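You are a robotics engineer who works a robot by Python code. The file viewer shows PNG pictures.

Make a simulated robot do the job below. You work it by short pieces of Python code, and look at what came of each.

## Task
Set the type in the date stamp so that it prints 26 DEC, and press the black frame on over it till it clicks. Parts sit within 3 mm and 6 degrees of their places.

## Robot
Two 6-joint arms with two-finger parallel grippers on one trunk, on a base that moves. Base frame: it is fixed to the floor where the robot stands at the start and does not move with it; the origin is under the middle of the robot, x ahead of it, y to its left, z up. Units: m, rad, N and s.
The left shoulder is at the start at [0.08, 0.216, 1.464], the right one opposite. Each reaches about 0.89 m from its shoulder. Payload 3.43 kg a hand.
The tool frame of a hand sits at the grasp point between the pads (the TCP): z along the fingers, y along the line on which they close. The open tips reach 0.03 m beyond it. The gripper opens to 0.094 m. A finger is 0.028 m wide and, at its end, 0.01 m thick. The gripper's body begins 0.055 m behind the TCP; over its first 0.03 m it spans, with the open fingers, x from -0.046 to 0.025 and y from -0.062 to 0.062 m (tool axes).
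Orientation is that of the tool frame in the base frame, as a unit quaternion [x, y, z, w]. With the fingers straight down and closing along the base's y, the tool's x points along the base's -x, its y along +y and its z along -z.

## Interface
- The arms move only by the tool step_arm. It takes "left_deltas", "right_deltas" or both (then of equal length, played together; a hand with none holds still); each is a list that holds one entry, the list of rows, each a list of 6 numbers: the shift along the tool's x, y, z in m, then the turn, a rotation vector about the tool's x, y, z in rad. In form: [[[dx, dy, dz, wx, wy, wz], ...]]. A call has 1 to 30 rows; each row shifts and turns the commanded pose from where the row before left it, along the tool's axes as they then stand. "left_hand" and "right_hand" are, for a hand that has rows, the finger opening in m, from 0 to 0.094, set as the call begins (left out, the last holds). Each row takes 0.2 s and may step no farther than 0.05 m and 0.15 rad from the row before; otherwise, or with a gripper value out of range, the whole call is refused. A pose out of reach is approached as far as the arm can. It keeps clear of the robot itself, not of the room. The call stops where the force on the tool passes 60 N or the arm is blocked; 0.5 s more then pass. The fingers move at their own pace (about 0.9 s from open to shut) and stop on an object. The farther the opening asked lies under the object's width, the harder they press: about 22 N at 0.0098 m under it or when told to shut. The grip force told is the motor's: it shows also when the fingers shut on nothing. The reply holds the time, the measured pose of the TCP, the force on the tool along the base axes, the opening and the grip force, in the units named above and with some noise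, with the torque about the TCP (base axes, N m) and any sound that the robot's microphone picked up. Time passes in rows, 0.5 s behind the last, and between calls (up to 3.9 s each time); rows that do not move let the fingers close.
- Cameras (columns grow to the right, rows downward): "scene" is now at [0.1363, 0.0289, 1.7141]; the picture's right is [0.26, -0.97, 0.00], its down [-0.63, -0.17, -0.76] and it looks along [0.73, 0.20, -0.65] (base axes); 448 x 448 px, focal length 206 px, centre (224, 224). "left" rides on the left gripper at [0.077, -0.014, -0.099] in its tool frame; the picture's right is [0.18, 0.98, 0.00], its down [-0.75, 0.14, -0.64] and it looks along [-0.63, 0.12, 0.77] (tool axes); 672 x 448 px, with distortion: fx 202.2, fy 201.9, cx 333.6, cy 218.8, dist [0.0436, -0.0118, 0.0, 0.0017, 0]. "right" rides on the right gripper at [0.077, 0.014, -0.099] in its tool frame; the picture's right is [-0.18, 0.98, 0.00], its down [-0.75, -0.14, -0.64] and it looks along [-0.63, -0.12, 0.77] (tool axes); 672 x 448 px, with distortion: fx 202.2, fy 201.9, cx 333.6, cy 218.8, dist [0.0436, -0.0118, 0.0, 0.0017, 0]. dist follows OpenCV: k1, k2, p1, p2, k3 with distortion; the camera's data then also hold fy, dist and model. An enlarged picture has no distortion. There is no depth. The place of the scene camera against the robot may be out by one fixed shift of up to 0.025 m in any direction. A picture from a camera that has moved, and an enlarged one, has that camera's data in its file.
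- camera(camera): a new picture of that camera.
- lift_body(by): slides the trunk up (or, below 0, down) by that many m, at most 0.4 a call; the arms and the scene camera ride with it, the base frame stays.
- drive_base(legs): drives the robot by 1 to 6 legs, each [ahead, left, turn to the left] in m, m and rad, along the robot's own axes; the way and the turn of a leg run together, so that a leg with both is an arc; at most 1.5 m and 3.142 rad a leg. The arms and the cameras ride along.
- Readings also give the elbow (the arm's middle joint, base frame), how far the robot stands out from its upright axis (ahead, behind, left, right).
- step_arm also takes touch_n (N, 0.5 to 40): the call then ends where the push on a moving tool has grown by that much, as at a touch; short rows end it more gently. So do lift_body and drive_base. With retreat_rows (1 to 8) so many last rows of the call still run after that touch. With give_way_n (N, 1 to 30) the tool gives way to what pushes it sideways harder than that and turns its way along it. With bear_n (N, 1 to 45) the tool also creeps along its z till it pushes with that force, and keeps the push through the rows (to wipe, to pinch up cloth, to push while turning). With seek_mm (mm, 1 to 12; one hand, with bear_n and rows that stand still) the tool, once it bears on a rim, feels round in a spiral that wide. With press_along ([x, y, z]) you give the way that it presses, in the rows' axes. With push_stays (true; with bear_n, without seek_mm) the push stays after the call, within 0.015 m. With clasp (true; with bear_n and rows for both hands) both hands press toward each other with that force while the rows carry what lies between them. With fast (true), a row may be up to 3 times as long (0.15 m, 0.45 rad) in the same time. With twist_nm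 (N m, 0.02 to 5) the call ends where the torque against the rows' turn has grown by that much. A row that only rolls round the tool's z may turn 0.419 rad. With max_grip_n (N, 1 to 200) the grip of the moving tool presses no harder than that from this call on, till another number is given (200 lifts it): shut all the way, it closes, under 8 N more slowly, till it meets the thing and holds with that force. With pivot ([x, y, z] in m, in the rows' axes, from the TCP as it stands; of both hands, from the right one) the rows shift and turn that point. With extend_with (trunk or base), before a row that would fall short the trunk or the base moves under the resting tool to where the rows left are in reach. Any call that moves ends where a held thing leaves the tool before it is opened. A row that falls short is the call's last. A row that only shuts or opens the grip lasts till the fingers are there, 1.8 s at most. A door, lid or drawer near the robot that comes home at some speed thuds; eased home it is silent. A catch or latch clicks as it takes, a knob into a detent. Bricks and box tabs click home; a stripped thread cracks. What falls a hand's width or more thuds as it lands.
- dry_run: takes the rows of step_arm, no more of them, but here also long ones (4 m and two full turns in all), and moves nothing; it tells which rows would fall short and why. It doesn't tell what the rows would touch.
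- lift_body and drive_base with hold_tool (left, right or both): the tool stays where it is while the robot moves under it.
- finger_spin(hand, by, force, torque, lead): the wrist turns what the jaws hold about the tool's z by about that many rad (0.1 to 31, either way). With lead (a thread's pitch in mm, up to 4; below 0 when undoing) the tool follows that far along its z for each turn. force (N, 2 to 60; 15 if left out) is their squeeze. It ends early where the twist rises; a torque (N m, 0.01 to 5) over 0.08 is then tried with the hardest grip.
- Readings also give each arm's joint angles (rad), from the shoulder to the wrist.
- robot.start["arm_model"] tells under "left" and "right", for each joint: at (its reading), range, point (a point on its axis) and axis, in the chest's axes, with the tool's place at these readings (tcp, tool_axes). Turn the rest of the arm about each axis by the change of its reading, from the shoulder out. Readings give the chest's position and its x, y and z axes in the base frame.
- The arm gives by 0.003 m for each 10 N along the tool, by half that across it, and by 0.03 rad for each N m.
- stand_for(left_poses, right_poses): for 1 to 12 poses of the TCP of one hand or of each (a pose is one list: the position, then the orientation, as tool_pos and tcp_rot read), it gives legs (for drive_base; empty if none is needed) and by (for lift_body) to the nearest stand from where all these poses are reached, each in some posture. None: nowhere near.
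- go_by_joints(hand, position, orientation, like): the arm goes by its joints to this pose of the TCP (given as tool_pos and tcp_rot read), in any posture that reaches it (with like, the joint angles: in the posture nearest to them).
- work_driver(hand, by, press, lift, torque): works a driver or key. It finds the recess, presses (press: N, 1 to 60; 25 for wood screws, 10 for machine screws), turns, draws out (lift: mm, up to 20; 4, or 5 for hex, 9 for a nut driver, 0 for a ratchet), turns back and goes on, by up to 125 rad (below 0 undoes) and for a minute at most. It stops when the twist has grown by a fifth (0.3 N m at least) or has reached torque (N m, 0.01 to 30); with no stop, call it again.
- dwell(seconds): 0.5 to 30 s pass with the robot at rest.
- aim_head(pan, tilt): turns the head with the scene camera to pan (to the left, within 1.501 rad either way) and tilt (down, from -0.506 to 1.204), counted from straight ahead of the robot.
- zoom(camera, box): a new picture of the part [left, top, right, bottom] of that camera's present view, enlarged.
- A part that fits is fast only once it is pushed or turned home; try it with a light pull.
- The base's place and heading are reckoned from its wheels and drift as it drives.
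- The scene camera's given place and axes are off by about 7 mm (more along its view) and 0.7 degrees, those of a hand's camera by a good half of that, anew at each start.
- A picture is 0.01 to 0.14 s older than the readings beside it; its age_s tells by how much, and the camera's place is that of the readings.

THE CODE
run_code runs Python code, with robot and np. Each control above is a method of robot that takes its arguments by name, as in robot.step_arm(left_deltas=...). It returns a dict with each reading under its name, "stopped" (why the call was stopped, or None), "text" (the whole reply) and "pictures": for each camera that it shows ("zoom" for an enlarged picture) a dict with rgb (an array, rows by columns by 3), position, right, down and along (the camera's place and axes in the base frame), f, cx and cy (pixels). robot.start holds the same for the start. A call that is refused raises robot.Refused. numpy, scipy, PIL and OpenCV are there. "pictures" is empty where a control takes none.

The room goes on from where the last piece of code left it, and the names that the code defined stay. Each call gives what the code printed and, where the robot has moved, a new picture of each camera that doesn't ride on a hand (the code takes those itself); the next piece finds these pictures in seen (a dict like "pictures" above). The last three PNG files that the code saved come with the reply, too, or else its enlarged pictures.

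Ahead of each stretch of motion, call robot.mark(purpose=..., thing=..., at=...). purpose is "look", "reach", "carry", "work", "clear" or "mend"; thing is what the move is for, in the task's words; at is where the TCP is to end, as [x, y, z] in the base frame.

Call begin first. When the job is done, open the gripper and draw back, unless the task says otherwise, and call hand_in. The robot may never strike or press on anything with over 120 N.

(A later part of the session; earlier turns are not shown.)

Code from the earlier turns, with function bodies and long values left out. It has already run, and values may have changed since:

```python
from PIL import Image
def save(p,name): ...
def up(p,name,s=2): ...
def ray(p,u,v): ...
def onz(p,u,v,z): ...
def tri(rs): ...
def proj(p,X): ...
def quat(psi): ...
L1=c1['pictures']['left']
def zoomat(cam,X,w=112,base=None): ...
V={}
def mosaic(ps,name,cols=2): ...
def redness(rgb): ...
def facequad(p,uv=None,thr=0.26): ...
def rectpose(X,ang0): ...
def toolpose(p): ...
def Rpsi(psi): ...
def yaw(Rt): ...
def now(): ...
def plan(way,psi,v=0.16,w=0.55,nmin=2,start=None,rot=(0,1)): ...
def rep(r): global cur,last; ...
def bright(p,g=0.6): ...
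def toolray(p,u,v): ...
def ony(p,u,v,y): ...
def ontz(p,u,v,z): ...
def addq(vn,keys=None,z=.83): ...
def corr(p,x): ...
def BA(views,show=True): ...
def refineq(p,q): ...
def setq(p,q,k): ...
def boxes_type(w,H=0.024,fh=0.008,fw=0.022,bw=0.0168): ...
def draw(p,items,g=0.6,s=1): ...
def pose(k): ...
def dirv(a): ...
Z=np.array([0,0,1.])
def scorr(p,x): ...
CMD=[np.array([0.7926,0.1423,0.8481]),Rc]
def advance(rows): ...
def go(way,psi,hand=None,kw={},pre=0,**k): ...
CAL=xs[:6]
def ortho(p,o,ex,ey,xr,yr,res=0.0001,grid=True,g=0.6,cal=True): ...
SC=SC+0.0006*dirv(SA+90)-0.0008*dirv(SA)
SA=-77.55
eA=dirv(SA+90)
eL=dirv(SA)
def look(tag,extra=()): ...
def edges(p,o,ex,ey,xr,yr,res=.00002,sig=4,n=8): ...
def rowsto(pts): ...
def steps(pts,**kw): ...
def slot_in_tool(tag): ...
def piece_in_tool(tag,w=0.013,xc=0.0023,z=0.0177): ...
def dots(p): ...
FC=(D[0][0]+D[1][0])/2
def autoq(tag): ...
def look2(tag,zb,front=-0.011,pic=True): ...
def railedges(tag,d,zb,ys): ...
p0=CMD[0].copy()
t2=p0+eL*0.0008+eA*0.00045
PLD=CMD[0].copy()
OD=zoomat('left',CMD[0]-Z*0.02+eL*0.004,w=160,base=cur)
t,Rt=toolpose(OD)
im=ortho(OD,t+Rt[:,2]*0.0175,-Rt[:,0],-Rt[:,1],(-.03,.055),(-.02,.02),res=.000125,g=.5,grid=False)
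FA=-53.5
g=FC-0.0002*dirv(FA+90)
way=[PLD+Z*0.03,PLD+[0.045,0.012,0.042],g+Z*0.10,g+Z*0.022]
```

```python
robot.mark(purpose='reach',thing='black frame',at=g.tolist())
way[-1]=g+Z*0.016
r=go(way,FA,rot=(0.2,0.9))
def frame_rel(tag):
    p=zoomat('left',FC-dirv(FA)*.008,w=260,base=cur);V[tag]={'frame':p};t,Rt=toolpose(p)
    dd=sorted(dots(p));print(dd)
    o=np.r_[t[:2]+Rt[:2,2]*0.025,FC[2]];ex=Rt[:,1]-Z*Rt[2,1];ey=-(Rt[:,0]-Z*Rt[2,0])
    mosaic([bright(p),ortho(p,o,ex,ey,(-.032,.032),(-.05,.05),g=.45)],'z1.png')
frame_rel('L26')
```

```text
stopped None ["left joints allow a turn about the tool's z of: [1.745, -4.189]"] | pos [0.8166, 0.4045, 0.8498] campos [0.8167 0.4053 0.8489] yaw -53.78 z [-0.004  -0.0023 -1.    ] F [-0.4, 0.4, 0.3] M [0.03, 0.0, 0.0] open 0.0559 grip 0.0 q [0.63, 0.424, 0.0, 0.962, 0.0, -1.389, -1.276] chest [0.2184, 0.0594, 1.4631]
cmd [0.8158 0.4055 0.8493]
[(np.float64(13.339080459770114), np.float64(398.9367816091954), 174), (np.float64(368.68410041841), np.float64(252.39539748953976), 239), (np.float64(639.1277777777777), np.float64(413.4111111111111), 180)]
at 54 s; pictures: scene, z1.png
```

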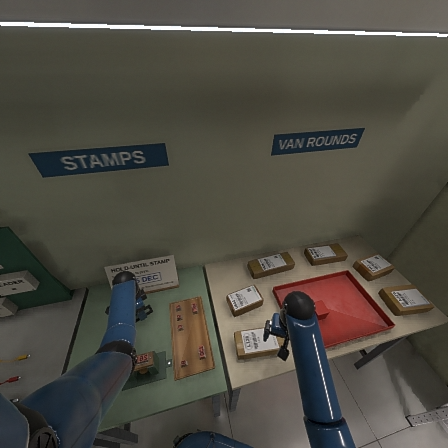

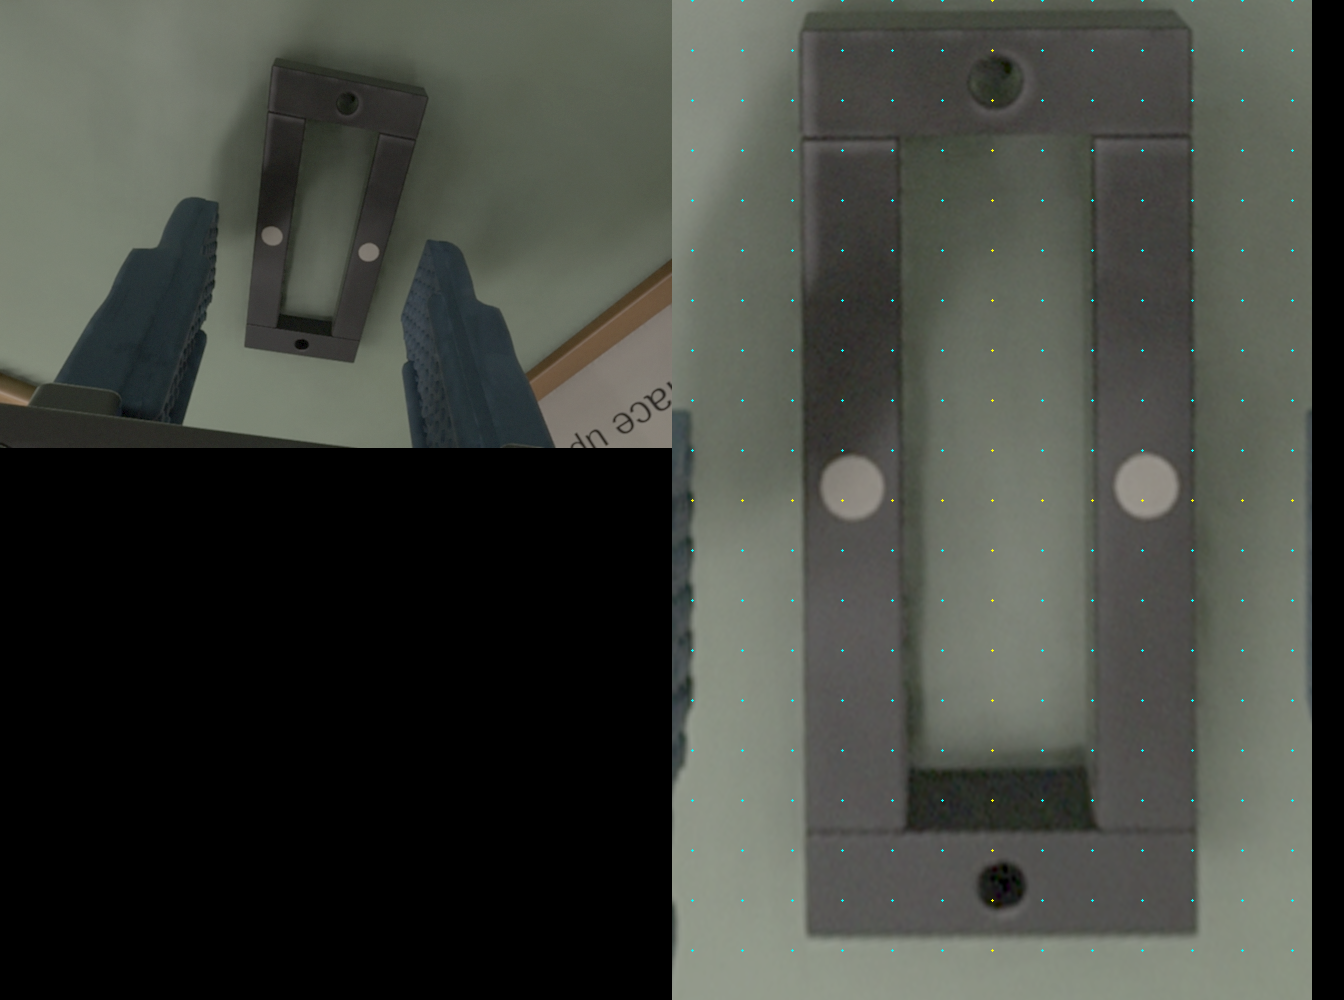

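```python
g=CMD[0]+0.0005*dirv(FA+90)-0.0008*dirv(FA)-Z*0.016
r=go([g+Z*0.008,g],FA+0.3,v=0.025,kw=dict(touch_n=3.0))
p=zoomat('left',FC-dirv(FA)*.008,w=280,base=cur);t,Rt=toolpose(p)
def frame_in_tool(tag,zf=0.024,pic=True):
    t,Rt=toolpose(cur);o=t+Rt[:,2]*zf;ex,ey=Rt[:,1],-Rt[:,0]
    N=zoomat('left',o-ey*.036,w=150,base=cur);Fa=zoomat('left',o+ey*.034,w=112,base=cur);B=zoomat('left',o-ey*.010,w=290,base=cur);V[tag]={'N':N,'F':Fa,'B':B}
    print('near w',edges(N,o,ex,ey,(-.024,.024),(-.039,-.037),n=4),'near l',edges(N,o,ey,ex,(-.052,-.03),(-.017,-.012),n=5))
    print('far w',edges(Fa,o,ex,ey,(-.024,.024),(.043,.0445),n=4),'far l',edges(Fa,o,ey,ex,(.024,.052),(-.008,-.004),n=4))
    if pic: mosaic([ortho(q,o,ex,ey,(-.022,.022),(-.052,.05),g=.45) for q in (B,N,Fa)],'z1.png',3)
frame_in_tool('L27')
```

```text
stopped None ["left joints allow a turn about the tool's z of: [1.745, -4.189]"] | pos [0.8155, 0.4081, 0.8329] campos [0.8148 0.4081 0.8318] yaw -53.33 z [-0.0031 -0.0037 -1.    ] F [0.8, -1.1, -0.4] M [-0.01, -0.01, -0.01] open 0.0559 grip 0.0 q [0.637, 0.449, 0.0, 0.866, 0.0, -1.321, -1.274] chest [0.2185, 0.0595, 1.4631]
cmd [0.8157 0.4065 0.8333]
near w [(-20.28, -2.52), (-19.92, 2.3), (2.22, 2.48), (19.38, 3.33)] near l [(-44.04, -1.33), (-43.76, 3.06), (-33.26, -2.13), (-32.66, 3.82), (-32.26, -2.14)]
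far w [(-20.38, -6.76), (1.22, 1.55), (1.62, 1.89), (19.26, 6.15)] far l [(28.52, -0.66), (29.52, -2.16), (37.08, 3.86), (47.7, 4.58)]
at 55 s; pictures: scene, z1.png
```

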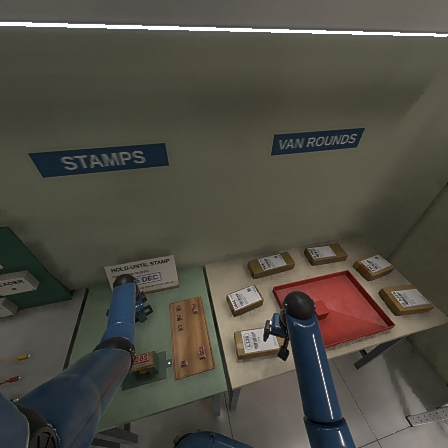

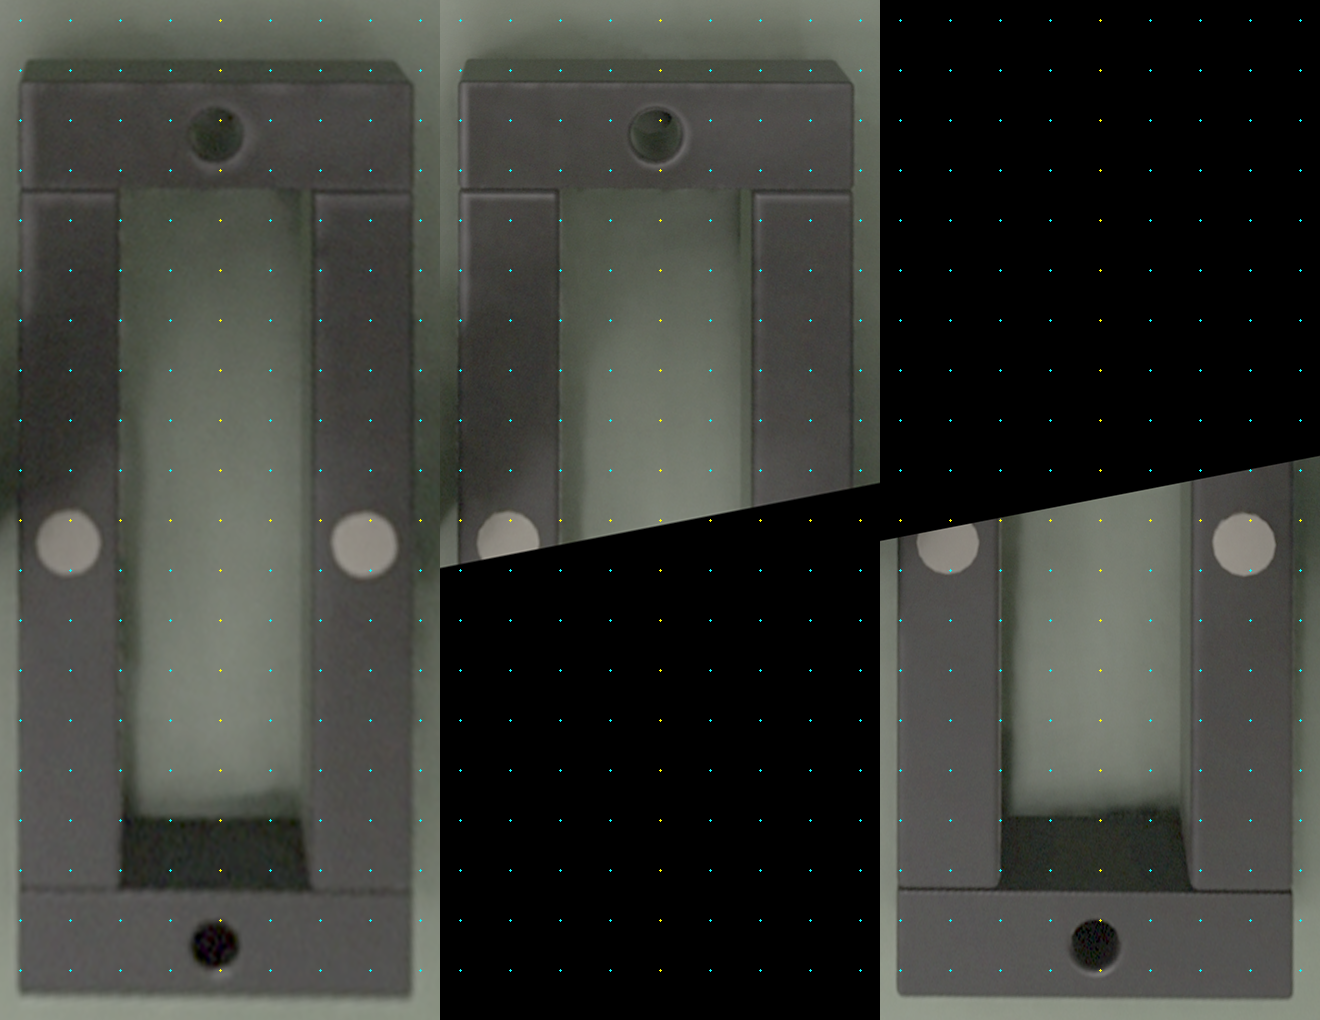

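```python
r=steps([CMD[0].copy()],left_hand=0.026)
frame_in_tool('L28')
```

```text
stopped None ["left joints allow a turn about the tool's z of: [1.745, -4.189]"] | pos [0.816, 0.4081, 0.8331] campos [0.8152 0.408  0.8321] yaw -53.33 z [-0.0035 -0.0038 -1.    ] F [-0.2, -0.4, -0.5] M [0.02, 0.01, 0.03] open 0.0388 grip 21.5 q [0.637, 0.45, 0.0, 0.864, 0.0, -1.321, -1.274] chest [0.2185, 0.0594, 1.4631]
cmd [0.8157 0.4065 0.8333]
near w [(-19.82, -5.41), (-19.5, 2.14), (2.68, 2.48), (19.86, 3.04)] near l [(-44.12, -1.4), (-43.84, 3.05), (-33.32, -2.02), (-32.74, 3.84), (-32.34, -2.07)]
far w [(-23.2, -3.68), (-20.18, 4.15), (-19.86, -2.42), (19.78, 7.32)] far l [(29.54, -2.87), (37.06, 4.41), (37.52, -0.9), (47.68, 5.22)]
at 56 s; pictures: scene, z1.png
```

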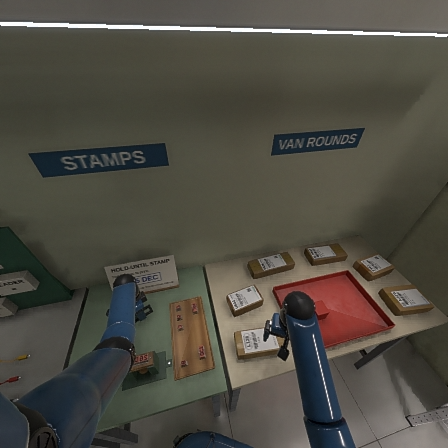

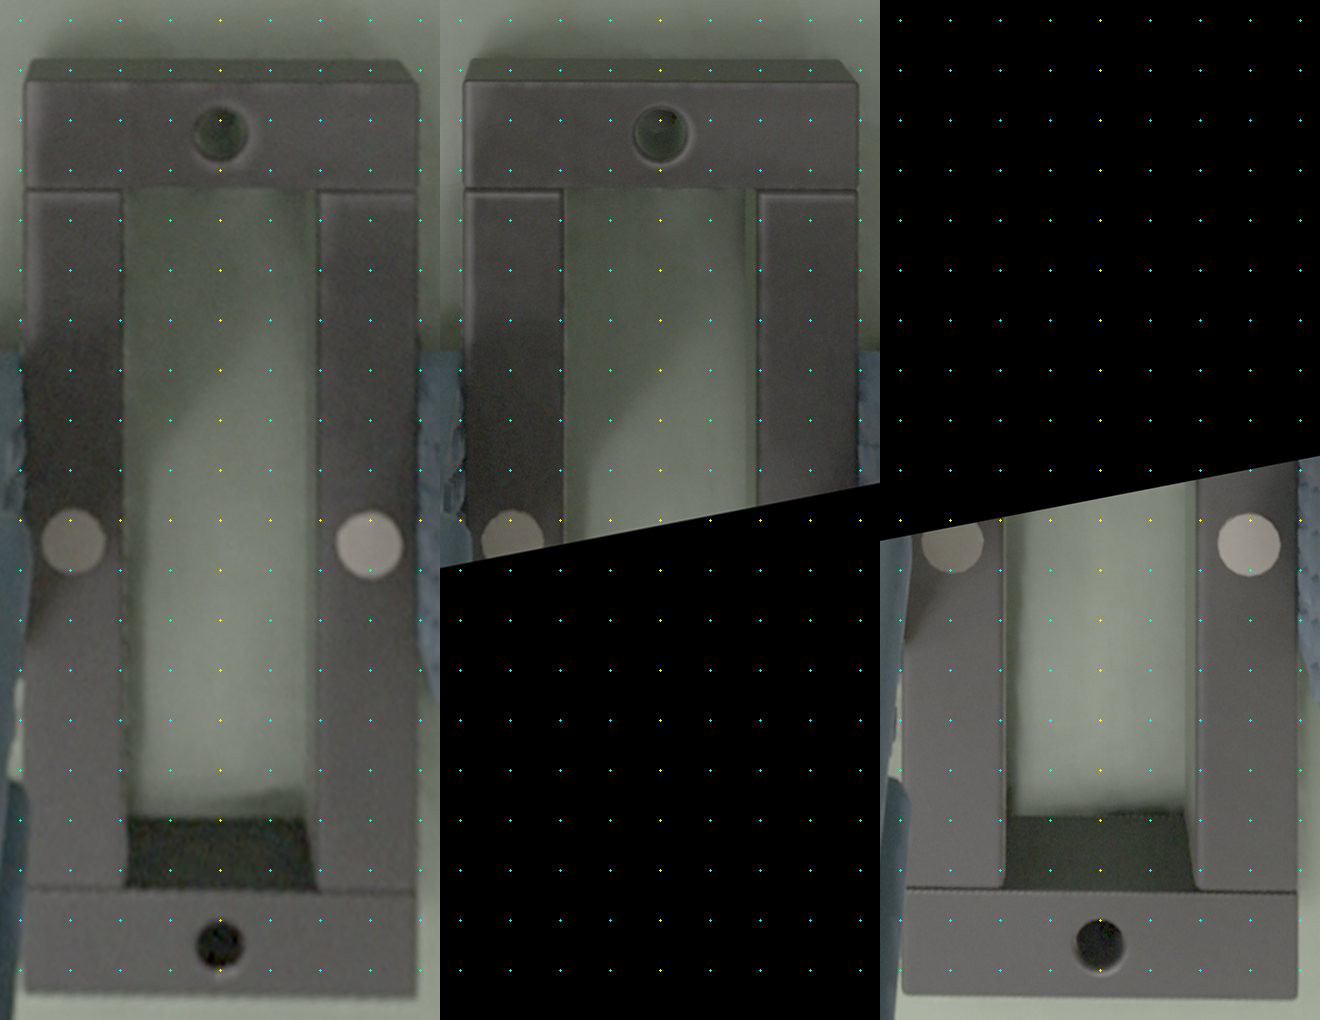

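```python
h=PLD+0.0122*eL-0.0004*eA;h[2]=0.950
p0=CMD[0].copy()
robot.mark(purpose='carry',thing='black frame',at=[float(h[0]),float(h[1]),0.931])
r=go([p0+Z*0.05,p0+[-0.05,-0.015,0.125],h+[0.02,0.006,0.022],h],SA+0.05,rot=(0.15,0.85))
frame_in_tool('L29',pic=False)
def type_in_tool(tag,d):
    t,Rt=toolpose(cur);ex=Rt[:,1]-Z*Rt[2,1];ey=-(Rt[:,0]-Z*Rt[2,0]);b=t+Rt[:,2]*0.0324;o=np.r_[b[:2],t[2]-d]
    mosaic([ortho(V[tag][q],o,ex,ey,(-.022,.022),(-.052,.05),g=.5) for q in 'BNF'],'z1.png',3)
    return o,ex,ey
o,ex,ey=type_in_tool('L29',0.037)
zs8=zoomat('scene',SC+0.02*eL+Z*.015,w=40)
mosaic([bright(V['L29']['B']),bright(zs8)],'z2.png')
```

```text
stopped None ["left joints allow a turn about the tool's z of: [1.222, -4.712]"] | pos [0.6081, 0.3357, 0.9497] campos [0.6078 0.3368 0.9494] yaw -77.76 z [-0.0038  0.0036 -1.    ] F [0.3, 0.0, -0.1] M [0.0, -0.01, -0.01] open 0.0388 grip 22.0 q [0.642, -0.232, 0.0, 2.082, -0.005, -1.852, -1.705] chest [0.2183, 0.0593, 1.4631]
cmd [0.6068 0.3354 0.95  ]
near w [(-19.8, -2.08), (-19.46, 1.79), (2.76, 1.4), (19.84, 8.69)] near l [(-50.72, 2.1), (-46.24, -3.23), (-43.84, 3.12), (-33.34, -2.44), (-32.74, 3.8)]
far w [(-23.1, -4.01), (-2.0, -2.03), (2.1, 2.2), (19.76, 6.81)] far l [(24.9, 8.88), (29.6, -10.52), (37.02, 5.65), (47.66, 4.23)]
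at 59 s; pictures: scene, z1.png, z2.png
```

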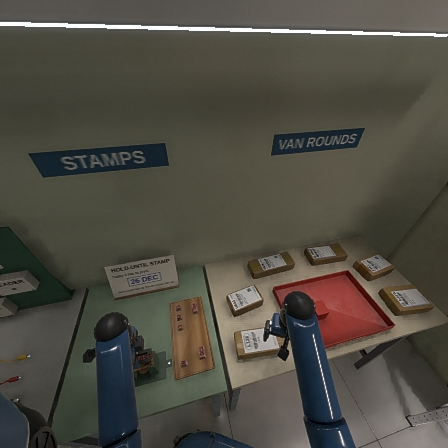

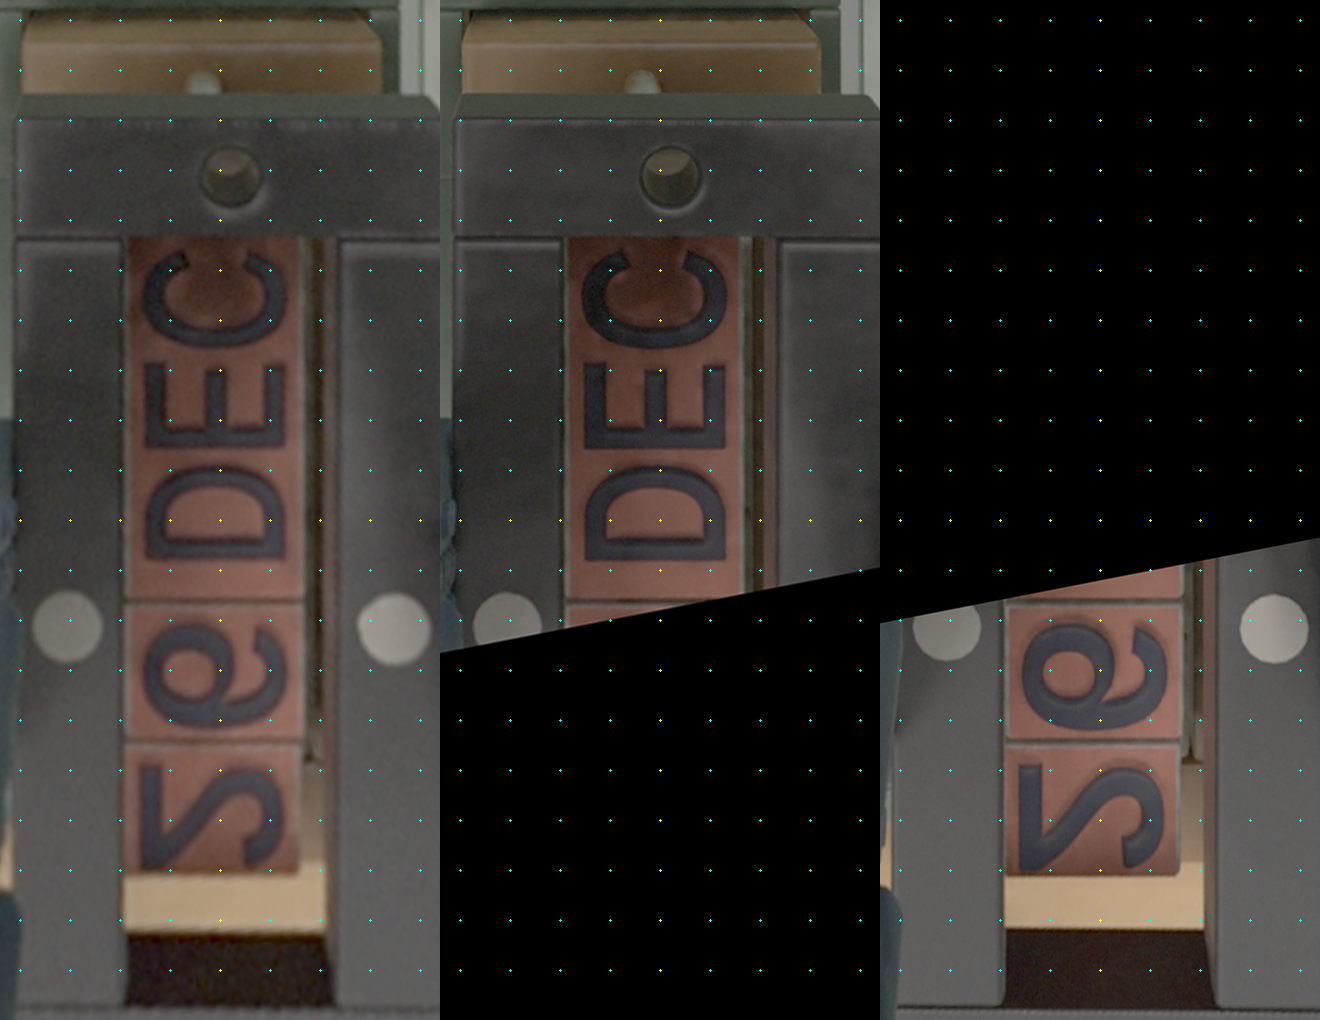

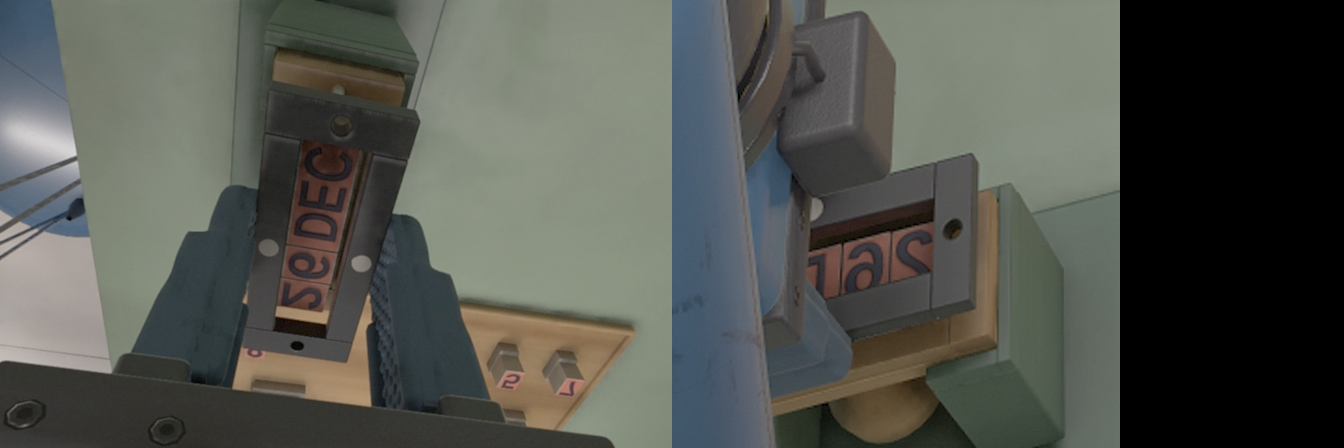

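```python
tg=CMD[0]-0.00055*eA-0.0002*eL-Z*0.0025
r=go([tg],SA+0.2,v=0.02,kw=dict(touch_n=3.0))
def stamp_under_frame(tag):
    t,Rt=toolpose(cur);ex=Rt[:,1]-Z*Rt[2,1];ey=-(Rt[:,0]-Z*Rt[2,0]);b=t+Rt[:,2]*0.0324;d=CMD[0][2]-0.8958;N=V[tag]['N']
    o=np.r_[b[:2],t[2]-d];print('d',d)
    print('wood w',edges(N,o,ex,ey,(-.024,.024),(-.0432,-.0422),n=6));print('wood l',edges(N,o,ey,ex,(-.052,-.036),(-.015,-.008),n=6))
frame_in_tool('L30',pic=False);stamp_under_frame('L30')
o,ex,ey=type_in_tool('L30',0.034)
print('2',edges(V['L30']['F'],o,ex,ey,(-.012,.012),(.0225,.0232),n=6),edges(V['L30']['F'],o,ey,ex,(.004,.04),(.0066,.0072),n=7))
```

```text
stopped None ["left joints allow a turn about the tool's z of: [1.222, -4.712]"] | pos [0.6069, 0.3375, 0.9476] campos [0.607  0.3358 0.9485] yaw -77.76 z [-0.0042  0.0048 -1.    ] F [0.4, 0.6, -0.3] M [0.03, 0.01, -0.01] open 0.0388 grip 22.0 q [0.642, -0.234, 0.0, 2.079, -0.005, -1.847, -1.707] chest [0.2184, 0.0594, 1.4631]
cmd [0.6063 0.3354 0.9475]
near w [(-19.8, -1.76), (2.76, 1.59), (19.5, -1.67), (19.84, 8.77)] near l [(-50.24, 2.19), (-46.24, -3.21), (-43.84, 3.08), (-33.34, -2.48), (-32.74, 3.79)]
far w [(-23.1, -4.3), (-1.96, -2.2), (2.1, 2.4), (19.76, 7.27)] far l [(26.44, 8.64), (29.6, -11.5), (37.02, 5.98), (47.68, 4.19)]
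d 0.05169999999999997
wood w [(-20.48, -1.19), (-20.18, 5.14), (-19.64, 1.08), (20.0, -2.67), (22.12, 7.5), (23.76, -3.0)]
wood l [(-51.08, 2.7), (-50.6, -1.86), (-46.38, 2.5), (-43.76, 1.92), (-38.86, -1.88), (-36.24, -1.86)]
2 [(-9.7, 3.41), (-8.96, 3.57), (8.48, -4.13), (9.78, 4.95), (10.98, -2.37), (11.36, 3.31)] [(7.12, -4.42), (7.8, 3.31), (21.0, -4.24), (21.62, 3.74), (22.06, -2.11), (34.74, 8.19), (38.26, -11.0)]
at 59 s; pictures: scene, z1.png
```

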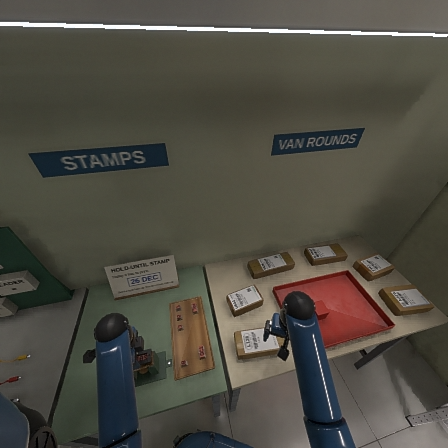

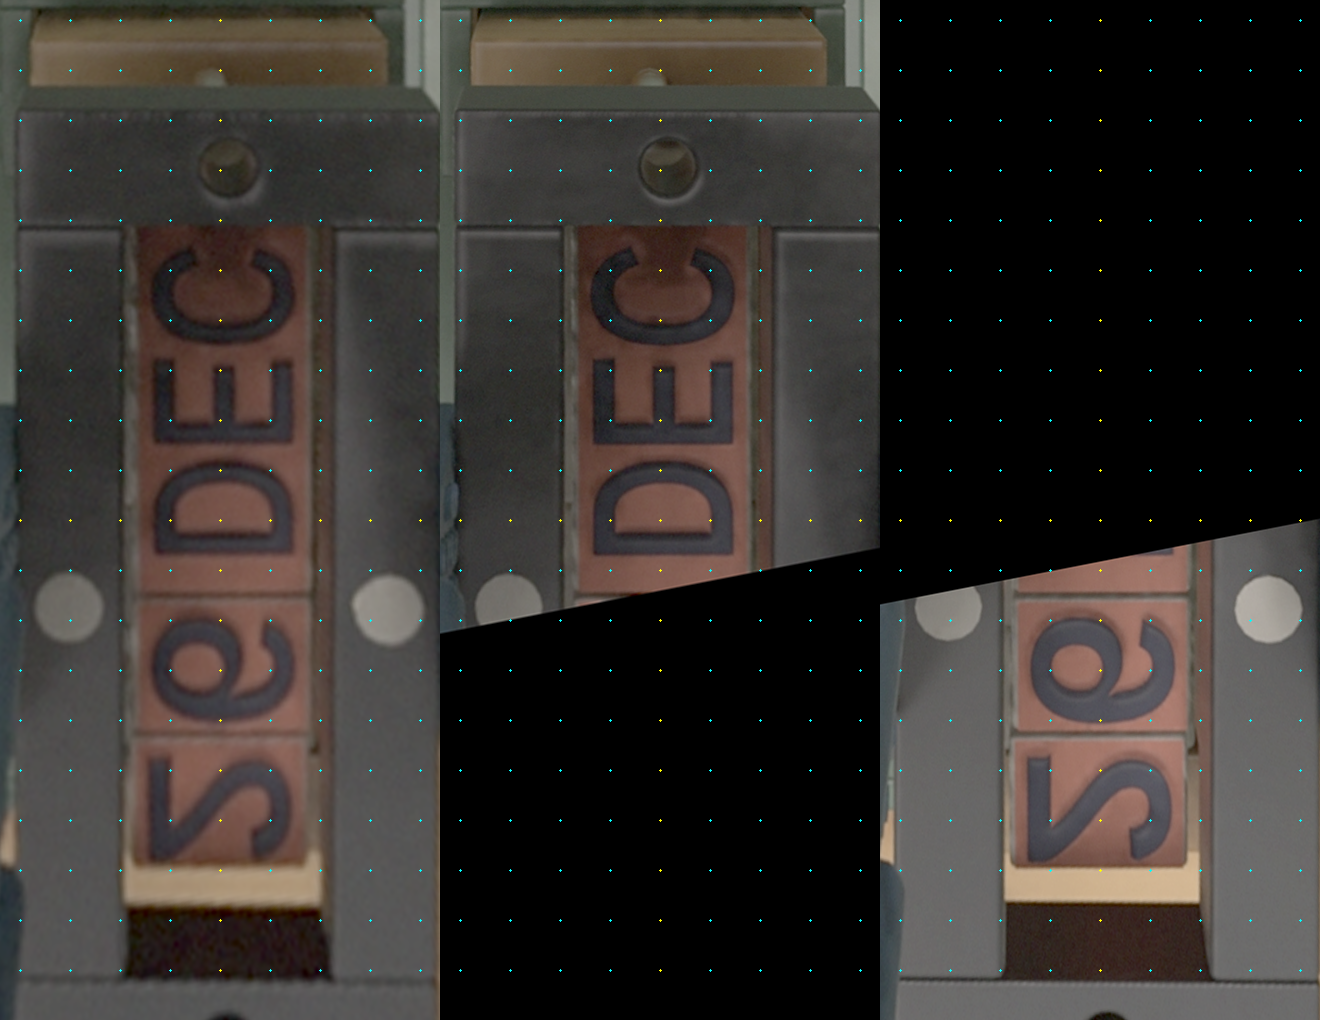

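```python
p0=CMD[0].copy()
r=steps([p0-Z*z for z in np.linspace(.0012,.022,13)],touch_n=5.0)
frame_in_tool('L31',pic=False);stamp_under_frame('L31')
o,ex,ey=type_in_tool('L31',0.024)
zs8=zoomat('scene',SC+0.02*eL+Z*.005,w=40)
mosaic([bright(V['L31']['N']),bright(zs8)],'z2.png')
```

```text
stopped stopped in row 13 (left hand): the force on the tool changed by as much as was asked; the commanded pose now lies on the row's line, as far along as the tool got ["left joints allow a turn about the tool's z of: [1.222, -4.712]", 'heard: snap', "stopped in row 13 (left hand): the force on the tool changed by as much as was asked; the commanded pose now lies on the row's line, as far along as the tool got"] | pos [0.6077, 0.3369, 0.9314] campos [0.606  0.3374 0.9317] yaw -77.72 z [-0.0063  0.0032 -1.    ] F [-0.3, 1.9, -0.8] M [-0.01, 0.02, 0.02] open 0.0388 grip 21.5 q [0.644, -0.241, 0.0, 2.03, -0.005, -1.792, -1.707] chest [0.2184, 0.0597, 1.463]
cmd [0.6063 0.3354 0.9315]
near w [(-19.42, 1.63), (19.84, 6.5), (20.18, -1.97), (20.54, 3.82)] near l [(-50.08, -2.67), (-46.24, -3.67), (-43.84, 3.03), (-33.34, -2.33), (-32.74, 3.74)]
far w [(-23.1, -3.72), (-20.14, 2.25), (2.06, 2.27), (19.76, 8.07)] far l [(27.94, -4.48), (28.62, 3.82), (42.8, -4.49), (47.68, 3.88)]
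d 0.03573816530041196
wood w [(-23.16, 1.58), (-20.24, 3.48), (-19.88, -2.57), (22.48, 6.63), (22.88, -2.74), (23.32, 5.41)]
wood l [(-50.58, 2.86), (-50.12, -1.8), (-47.24, -2.15), (-45.76, 2.08), (-43.04, -3.4), (-40.4, 2.75)]
at 63 s; pictures: scene, z1.png, z2.png
```

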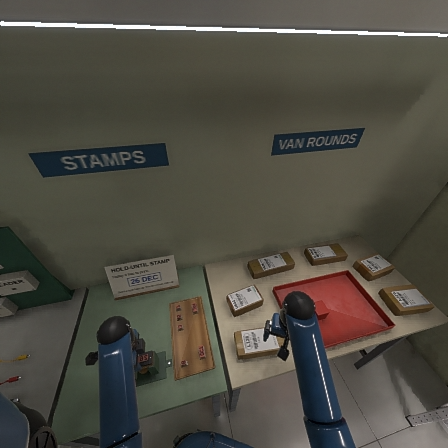

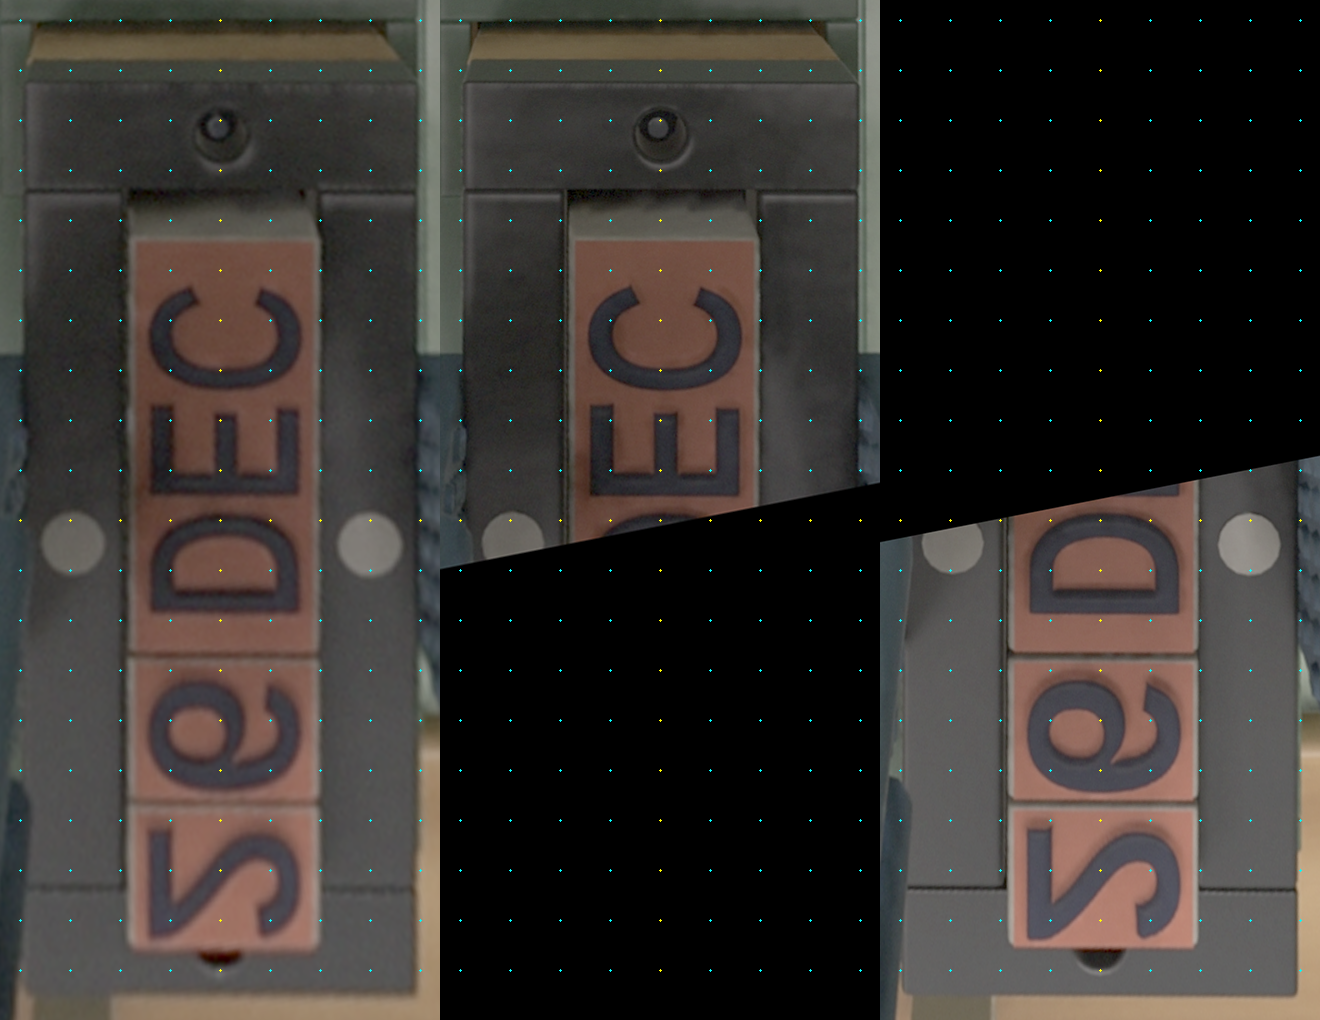

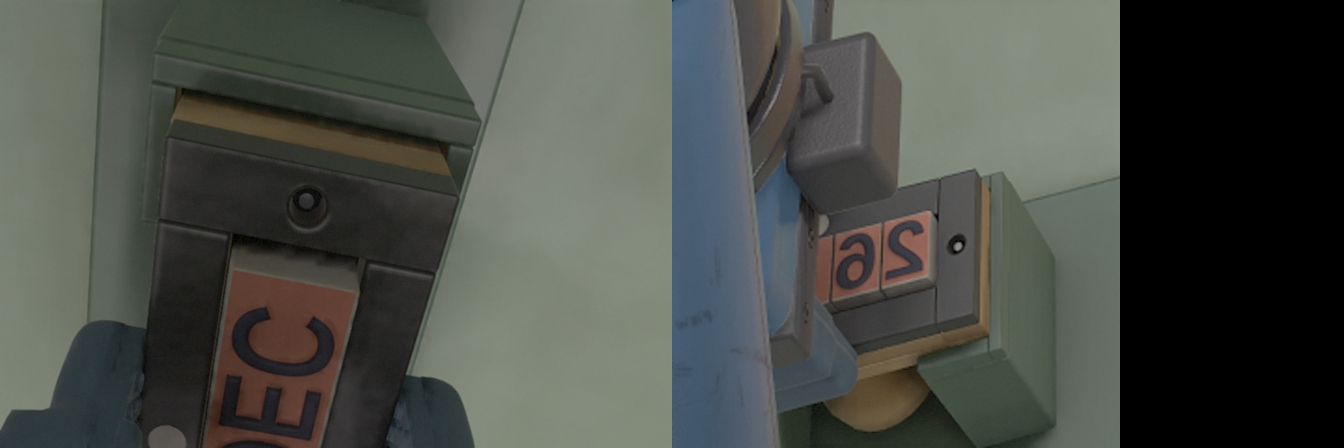

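```python
def type_depth(tag):
    Fa=V[tag]['F'];N=V[tag]['N'];t,Rt=toolpose(Fa);o=t+Rt[:,2]*0.024;ex,ey=Rt[:,1],-Rt[:,0]
    print(tag,'front',edges(N,o,ey,ex,(-.030,-.0245),(-.004,.004),n=2),'back',edges(Fa,o,ey,ex,(.040,.05),(.0072,.0082),n=3),'stand',edges(N,o,ey,ex,(-.056,-.0475),(-.01,.0),n=3))
type_depth('L31')
robot.mark(purpose='work',thing='black frame',at=CMD[0].tolist())
r=rep(robot.step_arm(left_deltas=[[[0.]*6]*6],bear_n=15.0))
frame_in_tool('L32',pic=False);type_depth('L32')
o,ex,ey=type_in_tool('L32',0.024)
zs9=zoomat('scene',SC+0.03*eL+Z*.005,w=30)
up(zs9,'z2.png')
```

```text
L31 front [(-28.46, 1.07), (-28.04, -2.15)] back [(40.12, 0.53), (42.96, -4.6), (47.84, 4.6)] stand [(-53.14, 3.17), (-52.68, -2.29), (-48.66, 2.44)]
stopped None ["left joints allow a turn about the tool's z of: [1.222, -4.712]"] | pos [0.6078, 0.3369, 0.931] campos [0.6062 0.3375 0.9312] yaw -77.71 z [-0.0059  0.0024 -1.    ] F [-2.8, 3.5, 12.4] M [-0.11, 0.19, 0.04] open 0.0388 grip 21.7 q [0.644, -0.237, 0.0, 2.025, -0.005, -1.791, -1.707] chest [0.217, 0.0601, 1.4638]
near w [(-22.1, 1.59), (-19.44, 1.64), (19.84, 5.69), (20.48, 3.77)] near l [(-50.0, -2.48), (-48.7, 2.29), (-46.22, -3.6), (-43.82, 3.2), (-32.7, 3.73)]
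far w [(-23.1, -3.74), (-20.12, 1.82), (2.18, 2.15), (19.8, 8.16)] far l [(28.08, -4.49), (28.78, 3.78), (42.98, -4.55), (47.86, 3.91)]
L32 front [(-28.44, 1.11), (-28.04, -2.15)] back [(40.14, 0.96), (43.08, -4.56), (47.96, 4.67)] stand [(-53.06, 3.1), (-52.6, -2.23), (-48.66, 2.57)]
at 64 s; pictures: scene, z1.png, z2.png
```

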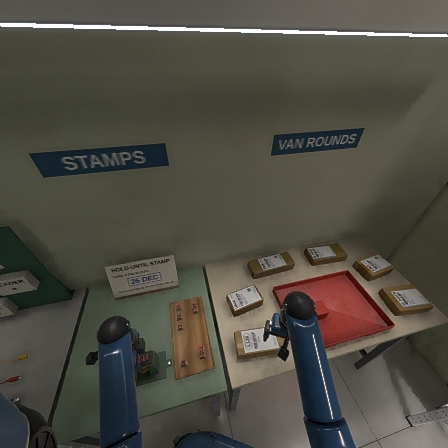

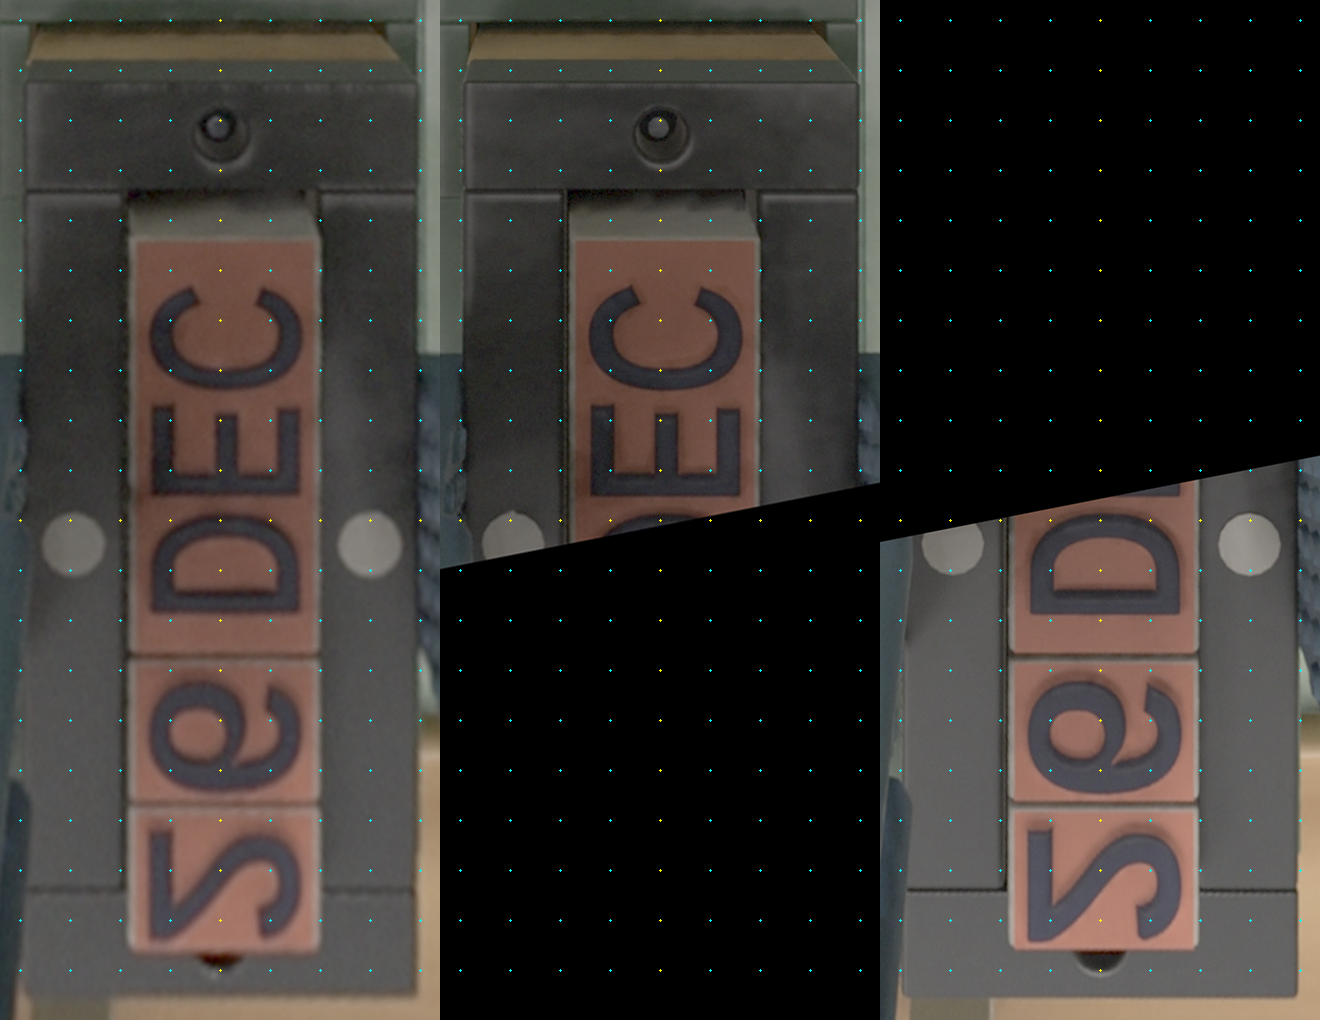

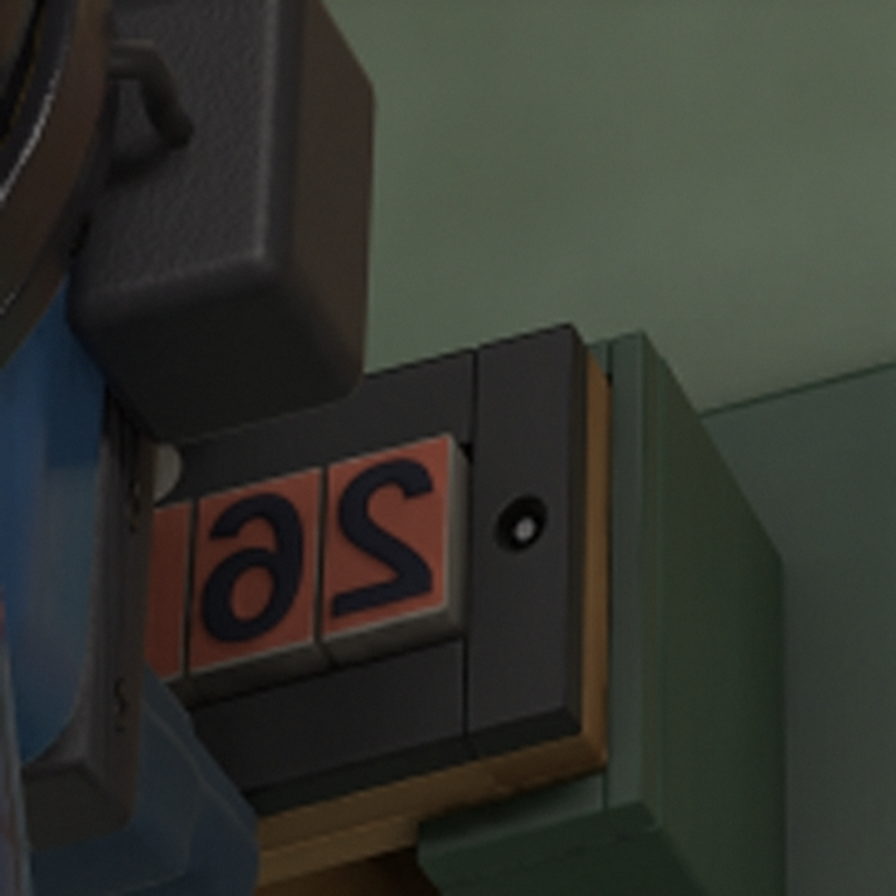

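```python
t,Rt=toolpose(cur)
cz=zoomat('left',t+Rt@np.array([0.044,0.012,0.033]),w=70,base=cur)
r=rep(robot.step_arm(left_deltas=[[[0,0,-0.001,0,0,0]]*2]))
frame_in_tool('L33',pic=False);type_depth('L33')
Image.fromarray(bright(cz)).resize((1344,896),Image.LANCZOS).save('z1.png')
```

```text
stopped None ["left joints allow a turn about the tool's z of: [1.222, -4.712]"] | pos [0.6079, 0.3369, 0.931] campos [0.6062 0.3375 0.9313] yaw -77.70 z [-0.0059  0.0023 -1.    ] F [-0.8, 2.4, 11.0] M [-0.11, 0.15, 0.0] open 0.0388 grip 22.0 q [0.644, -0.239, 0.0, 2.026, -0.005, -1.791, -1.707] chest [0.2167, 0.0596, 1.4646]
near w [(-19.4, 1.58), (19.84, 5.9), (20.18, -1.57), (20.52, 3.64)] near l [(-50.02, -2.42), (-48.72, 2.26), (-46.22, -3.65), (-43.82, 3.17), (-32.7, 3.8)]
far w [(-23.1, -3.83), (-19.72, 1.87), (2.16, 1.89), (19.78, 8.19)] far l [(28.08, -4.45), (28.78, 3.81), (42.98, -4.65), (47.88, 3.95)]
L33 front [(-28.46, 1.04), (-28.04, -2.09)] back [(40.14, 0.92), (43.08, -4.63), (47.96, 4.75)] stand [(-53.04, 3.07), (-52.6, -2.25), (-48.66, 2.6)]
at 65 s; pictures: scene, z1.png
```

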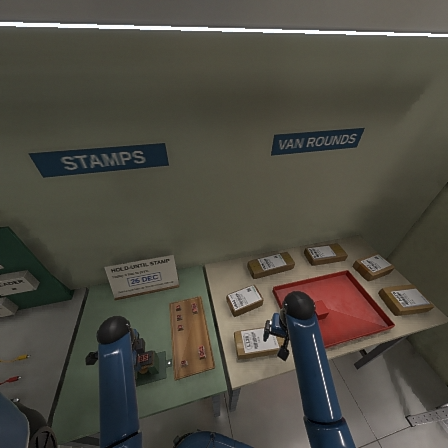

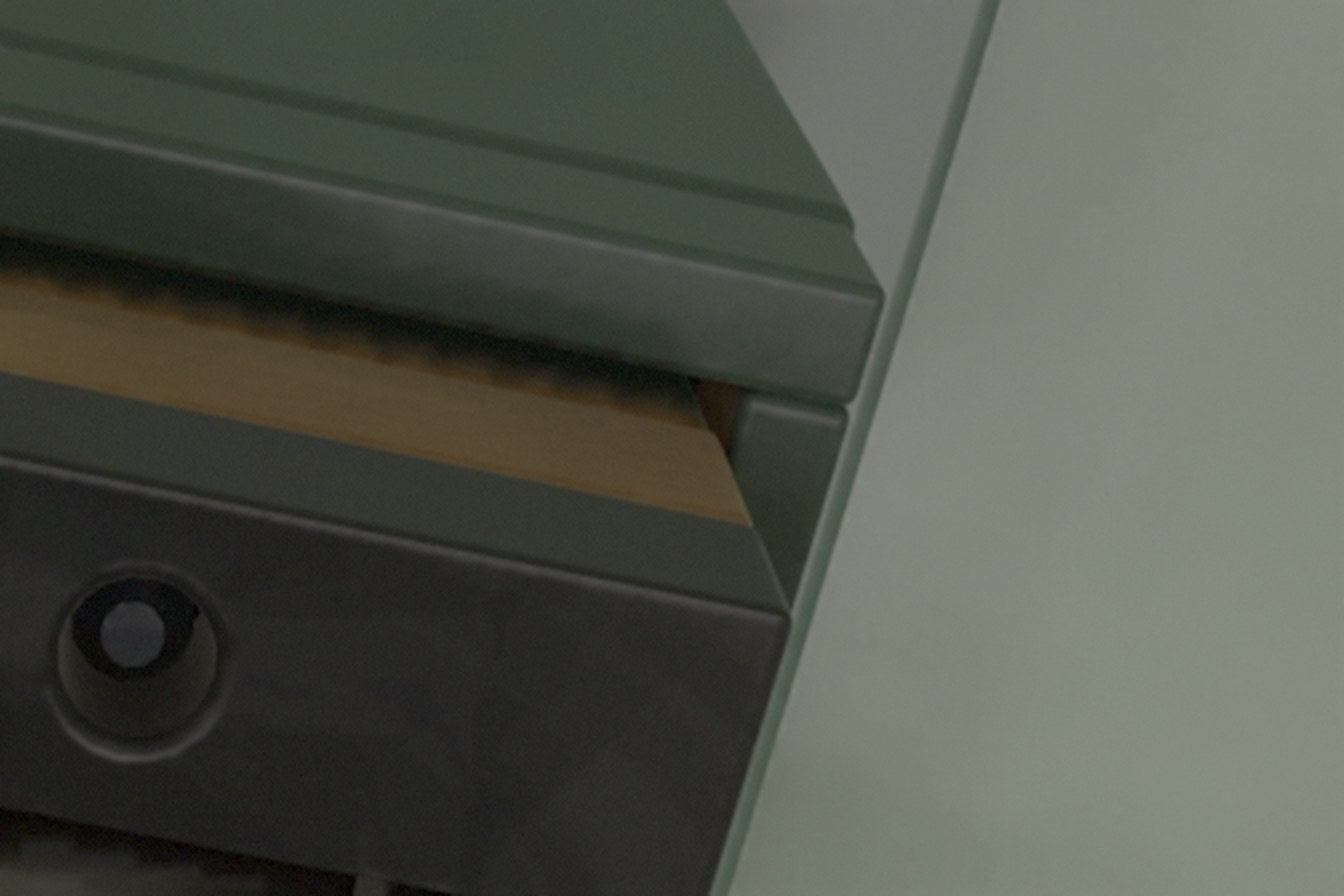

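```python
r=rep(robot.step_arm(left_deltas=[[[0,0,-0.001,0,0,0]]*4]))
frame_in_tool('L34',pic=False);type_depth('L34')
o,ex,ey=type_in_tool('L34',0.024)
```

```text
stopped None ["left joints allow a turn about the tool's z of: [1.222, -4.712]"] | pos [0.6072, 0.3367, 0.9315] campos [0.6062 0.3364 0.9319] yaw -77.65 z [-0.0019  0.0061 -1.    ] F [0.9, 1.7, -0.6] M [0.1, -0.02, 0.05] open 0.0388 grip 22.1 q [0.642, -0.244, 0.0, 2.035, -0.007, -1.789, -1.705] chest [0.2188, 0.0623, 1.465]
near w [(-19.38, 1.46), (-2.46, 1.63), (19.86, 5.66), (20.48, 3.46)] near l [(-50.06, -2.3), (-46.22, -3.62), (-43.82, 2.93), (-33.32, -2.01), (-32.7, 3.83)]
far w [(-23.1, -3.81), (-20.14, 1.92), (2.24, 2.08), (19.8, 8.15)] far l [(28.08, -4.44), (28.78, 3.81), (42.96, -4.54), (47.88, 3.94)]
L34 front [(-28.4, 1.1), (-28.0, -2.12)] back [(40.14, 0.91), (43.06, -4.44), (47.96, 4.65)] stand [(-53.12, 3.16), (-52.68, -2.28), (-48.64, 2.3)]
at 66 s; pictures: scene, z1.png
```

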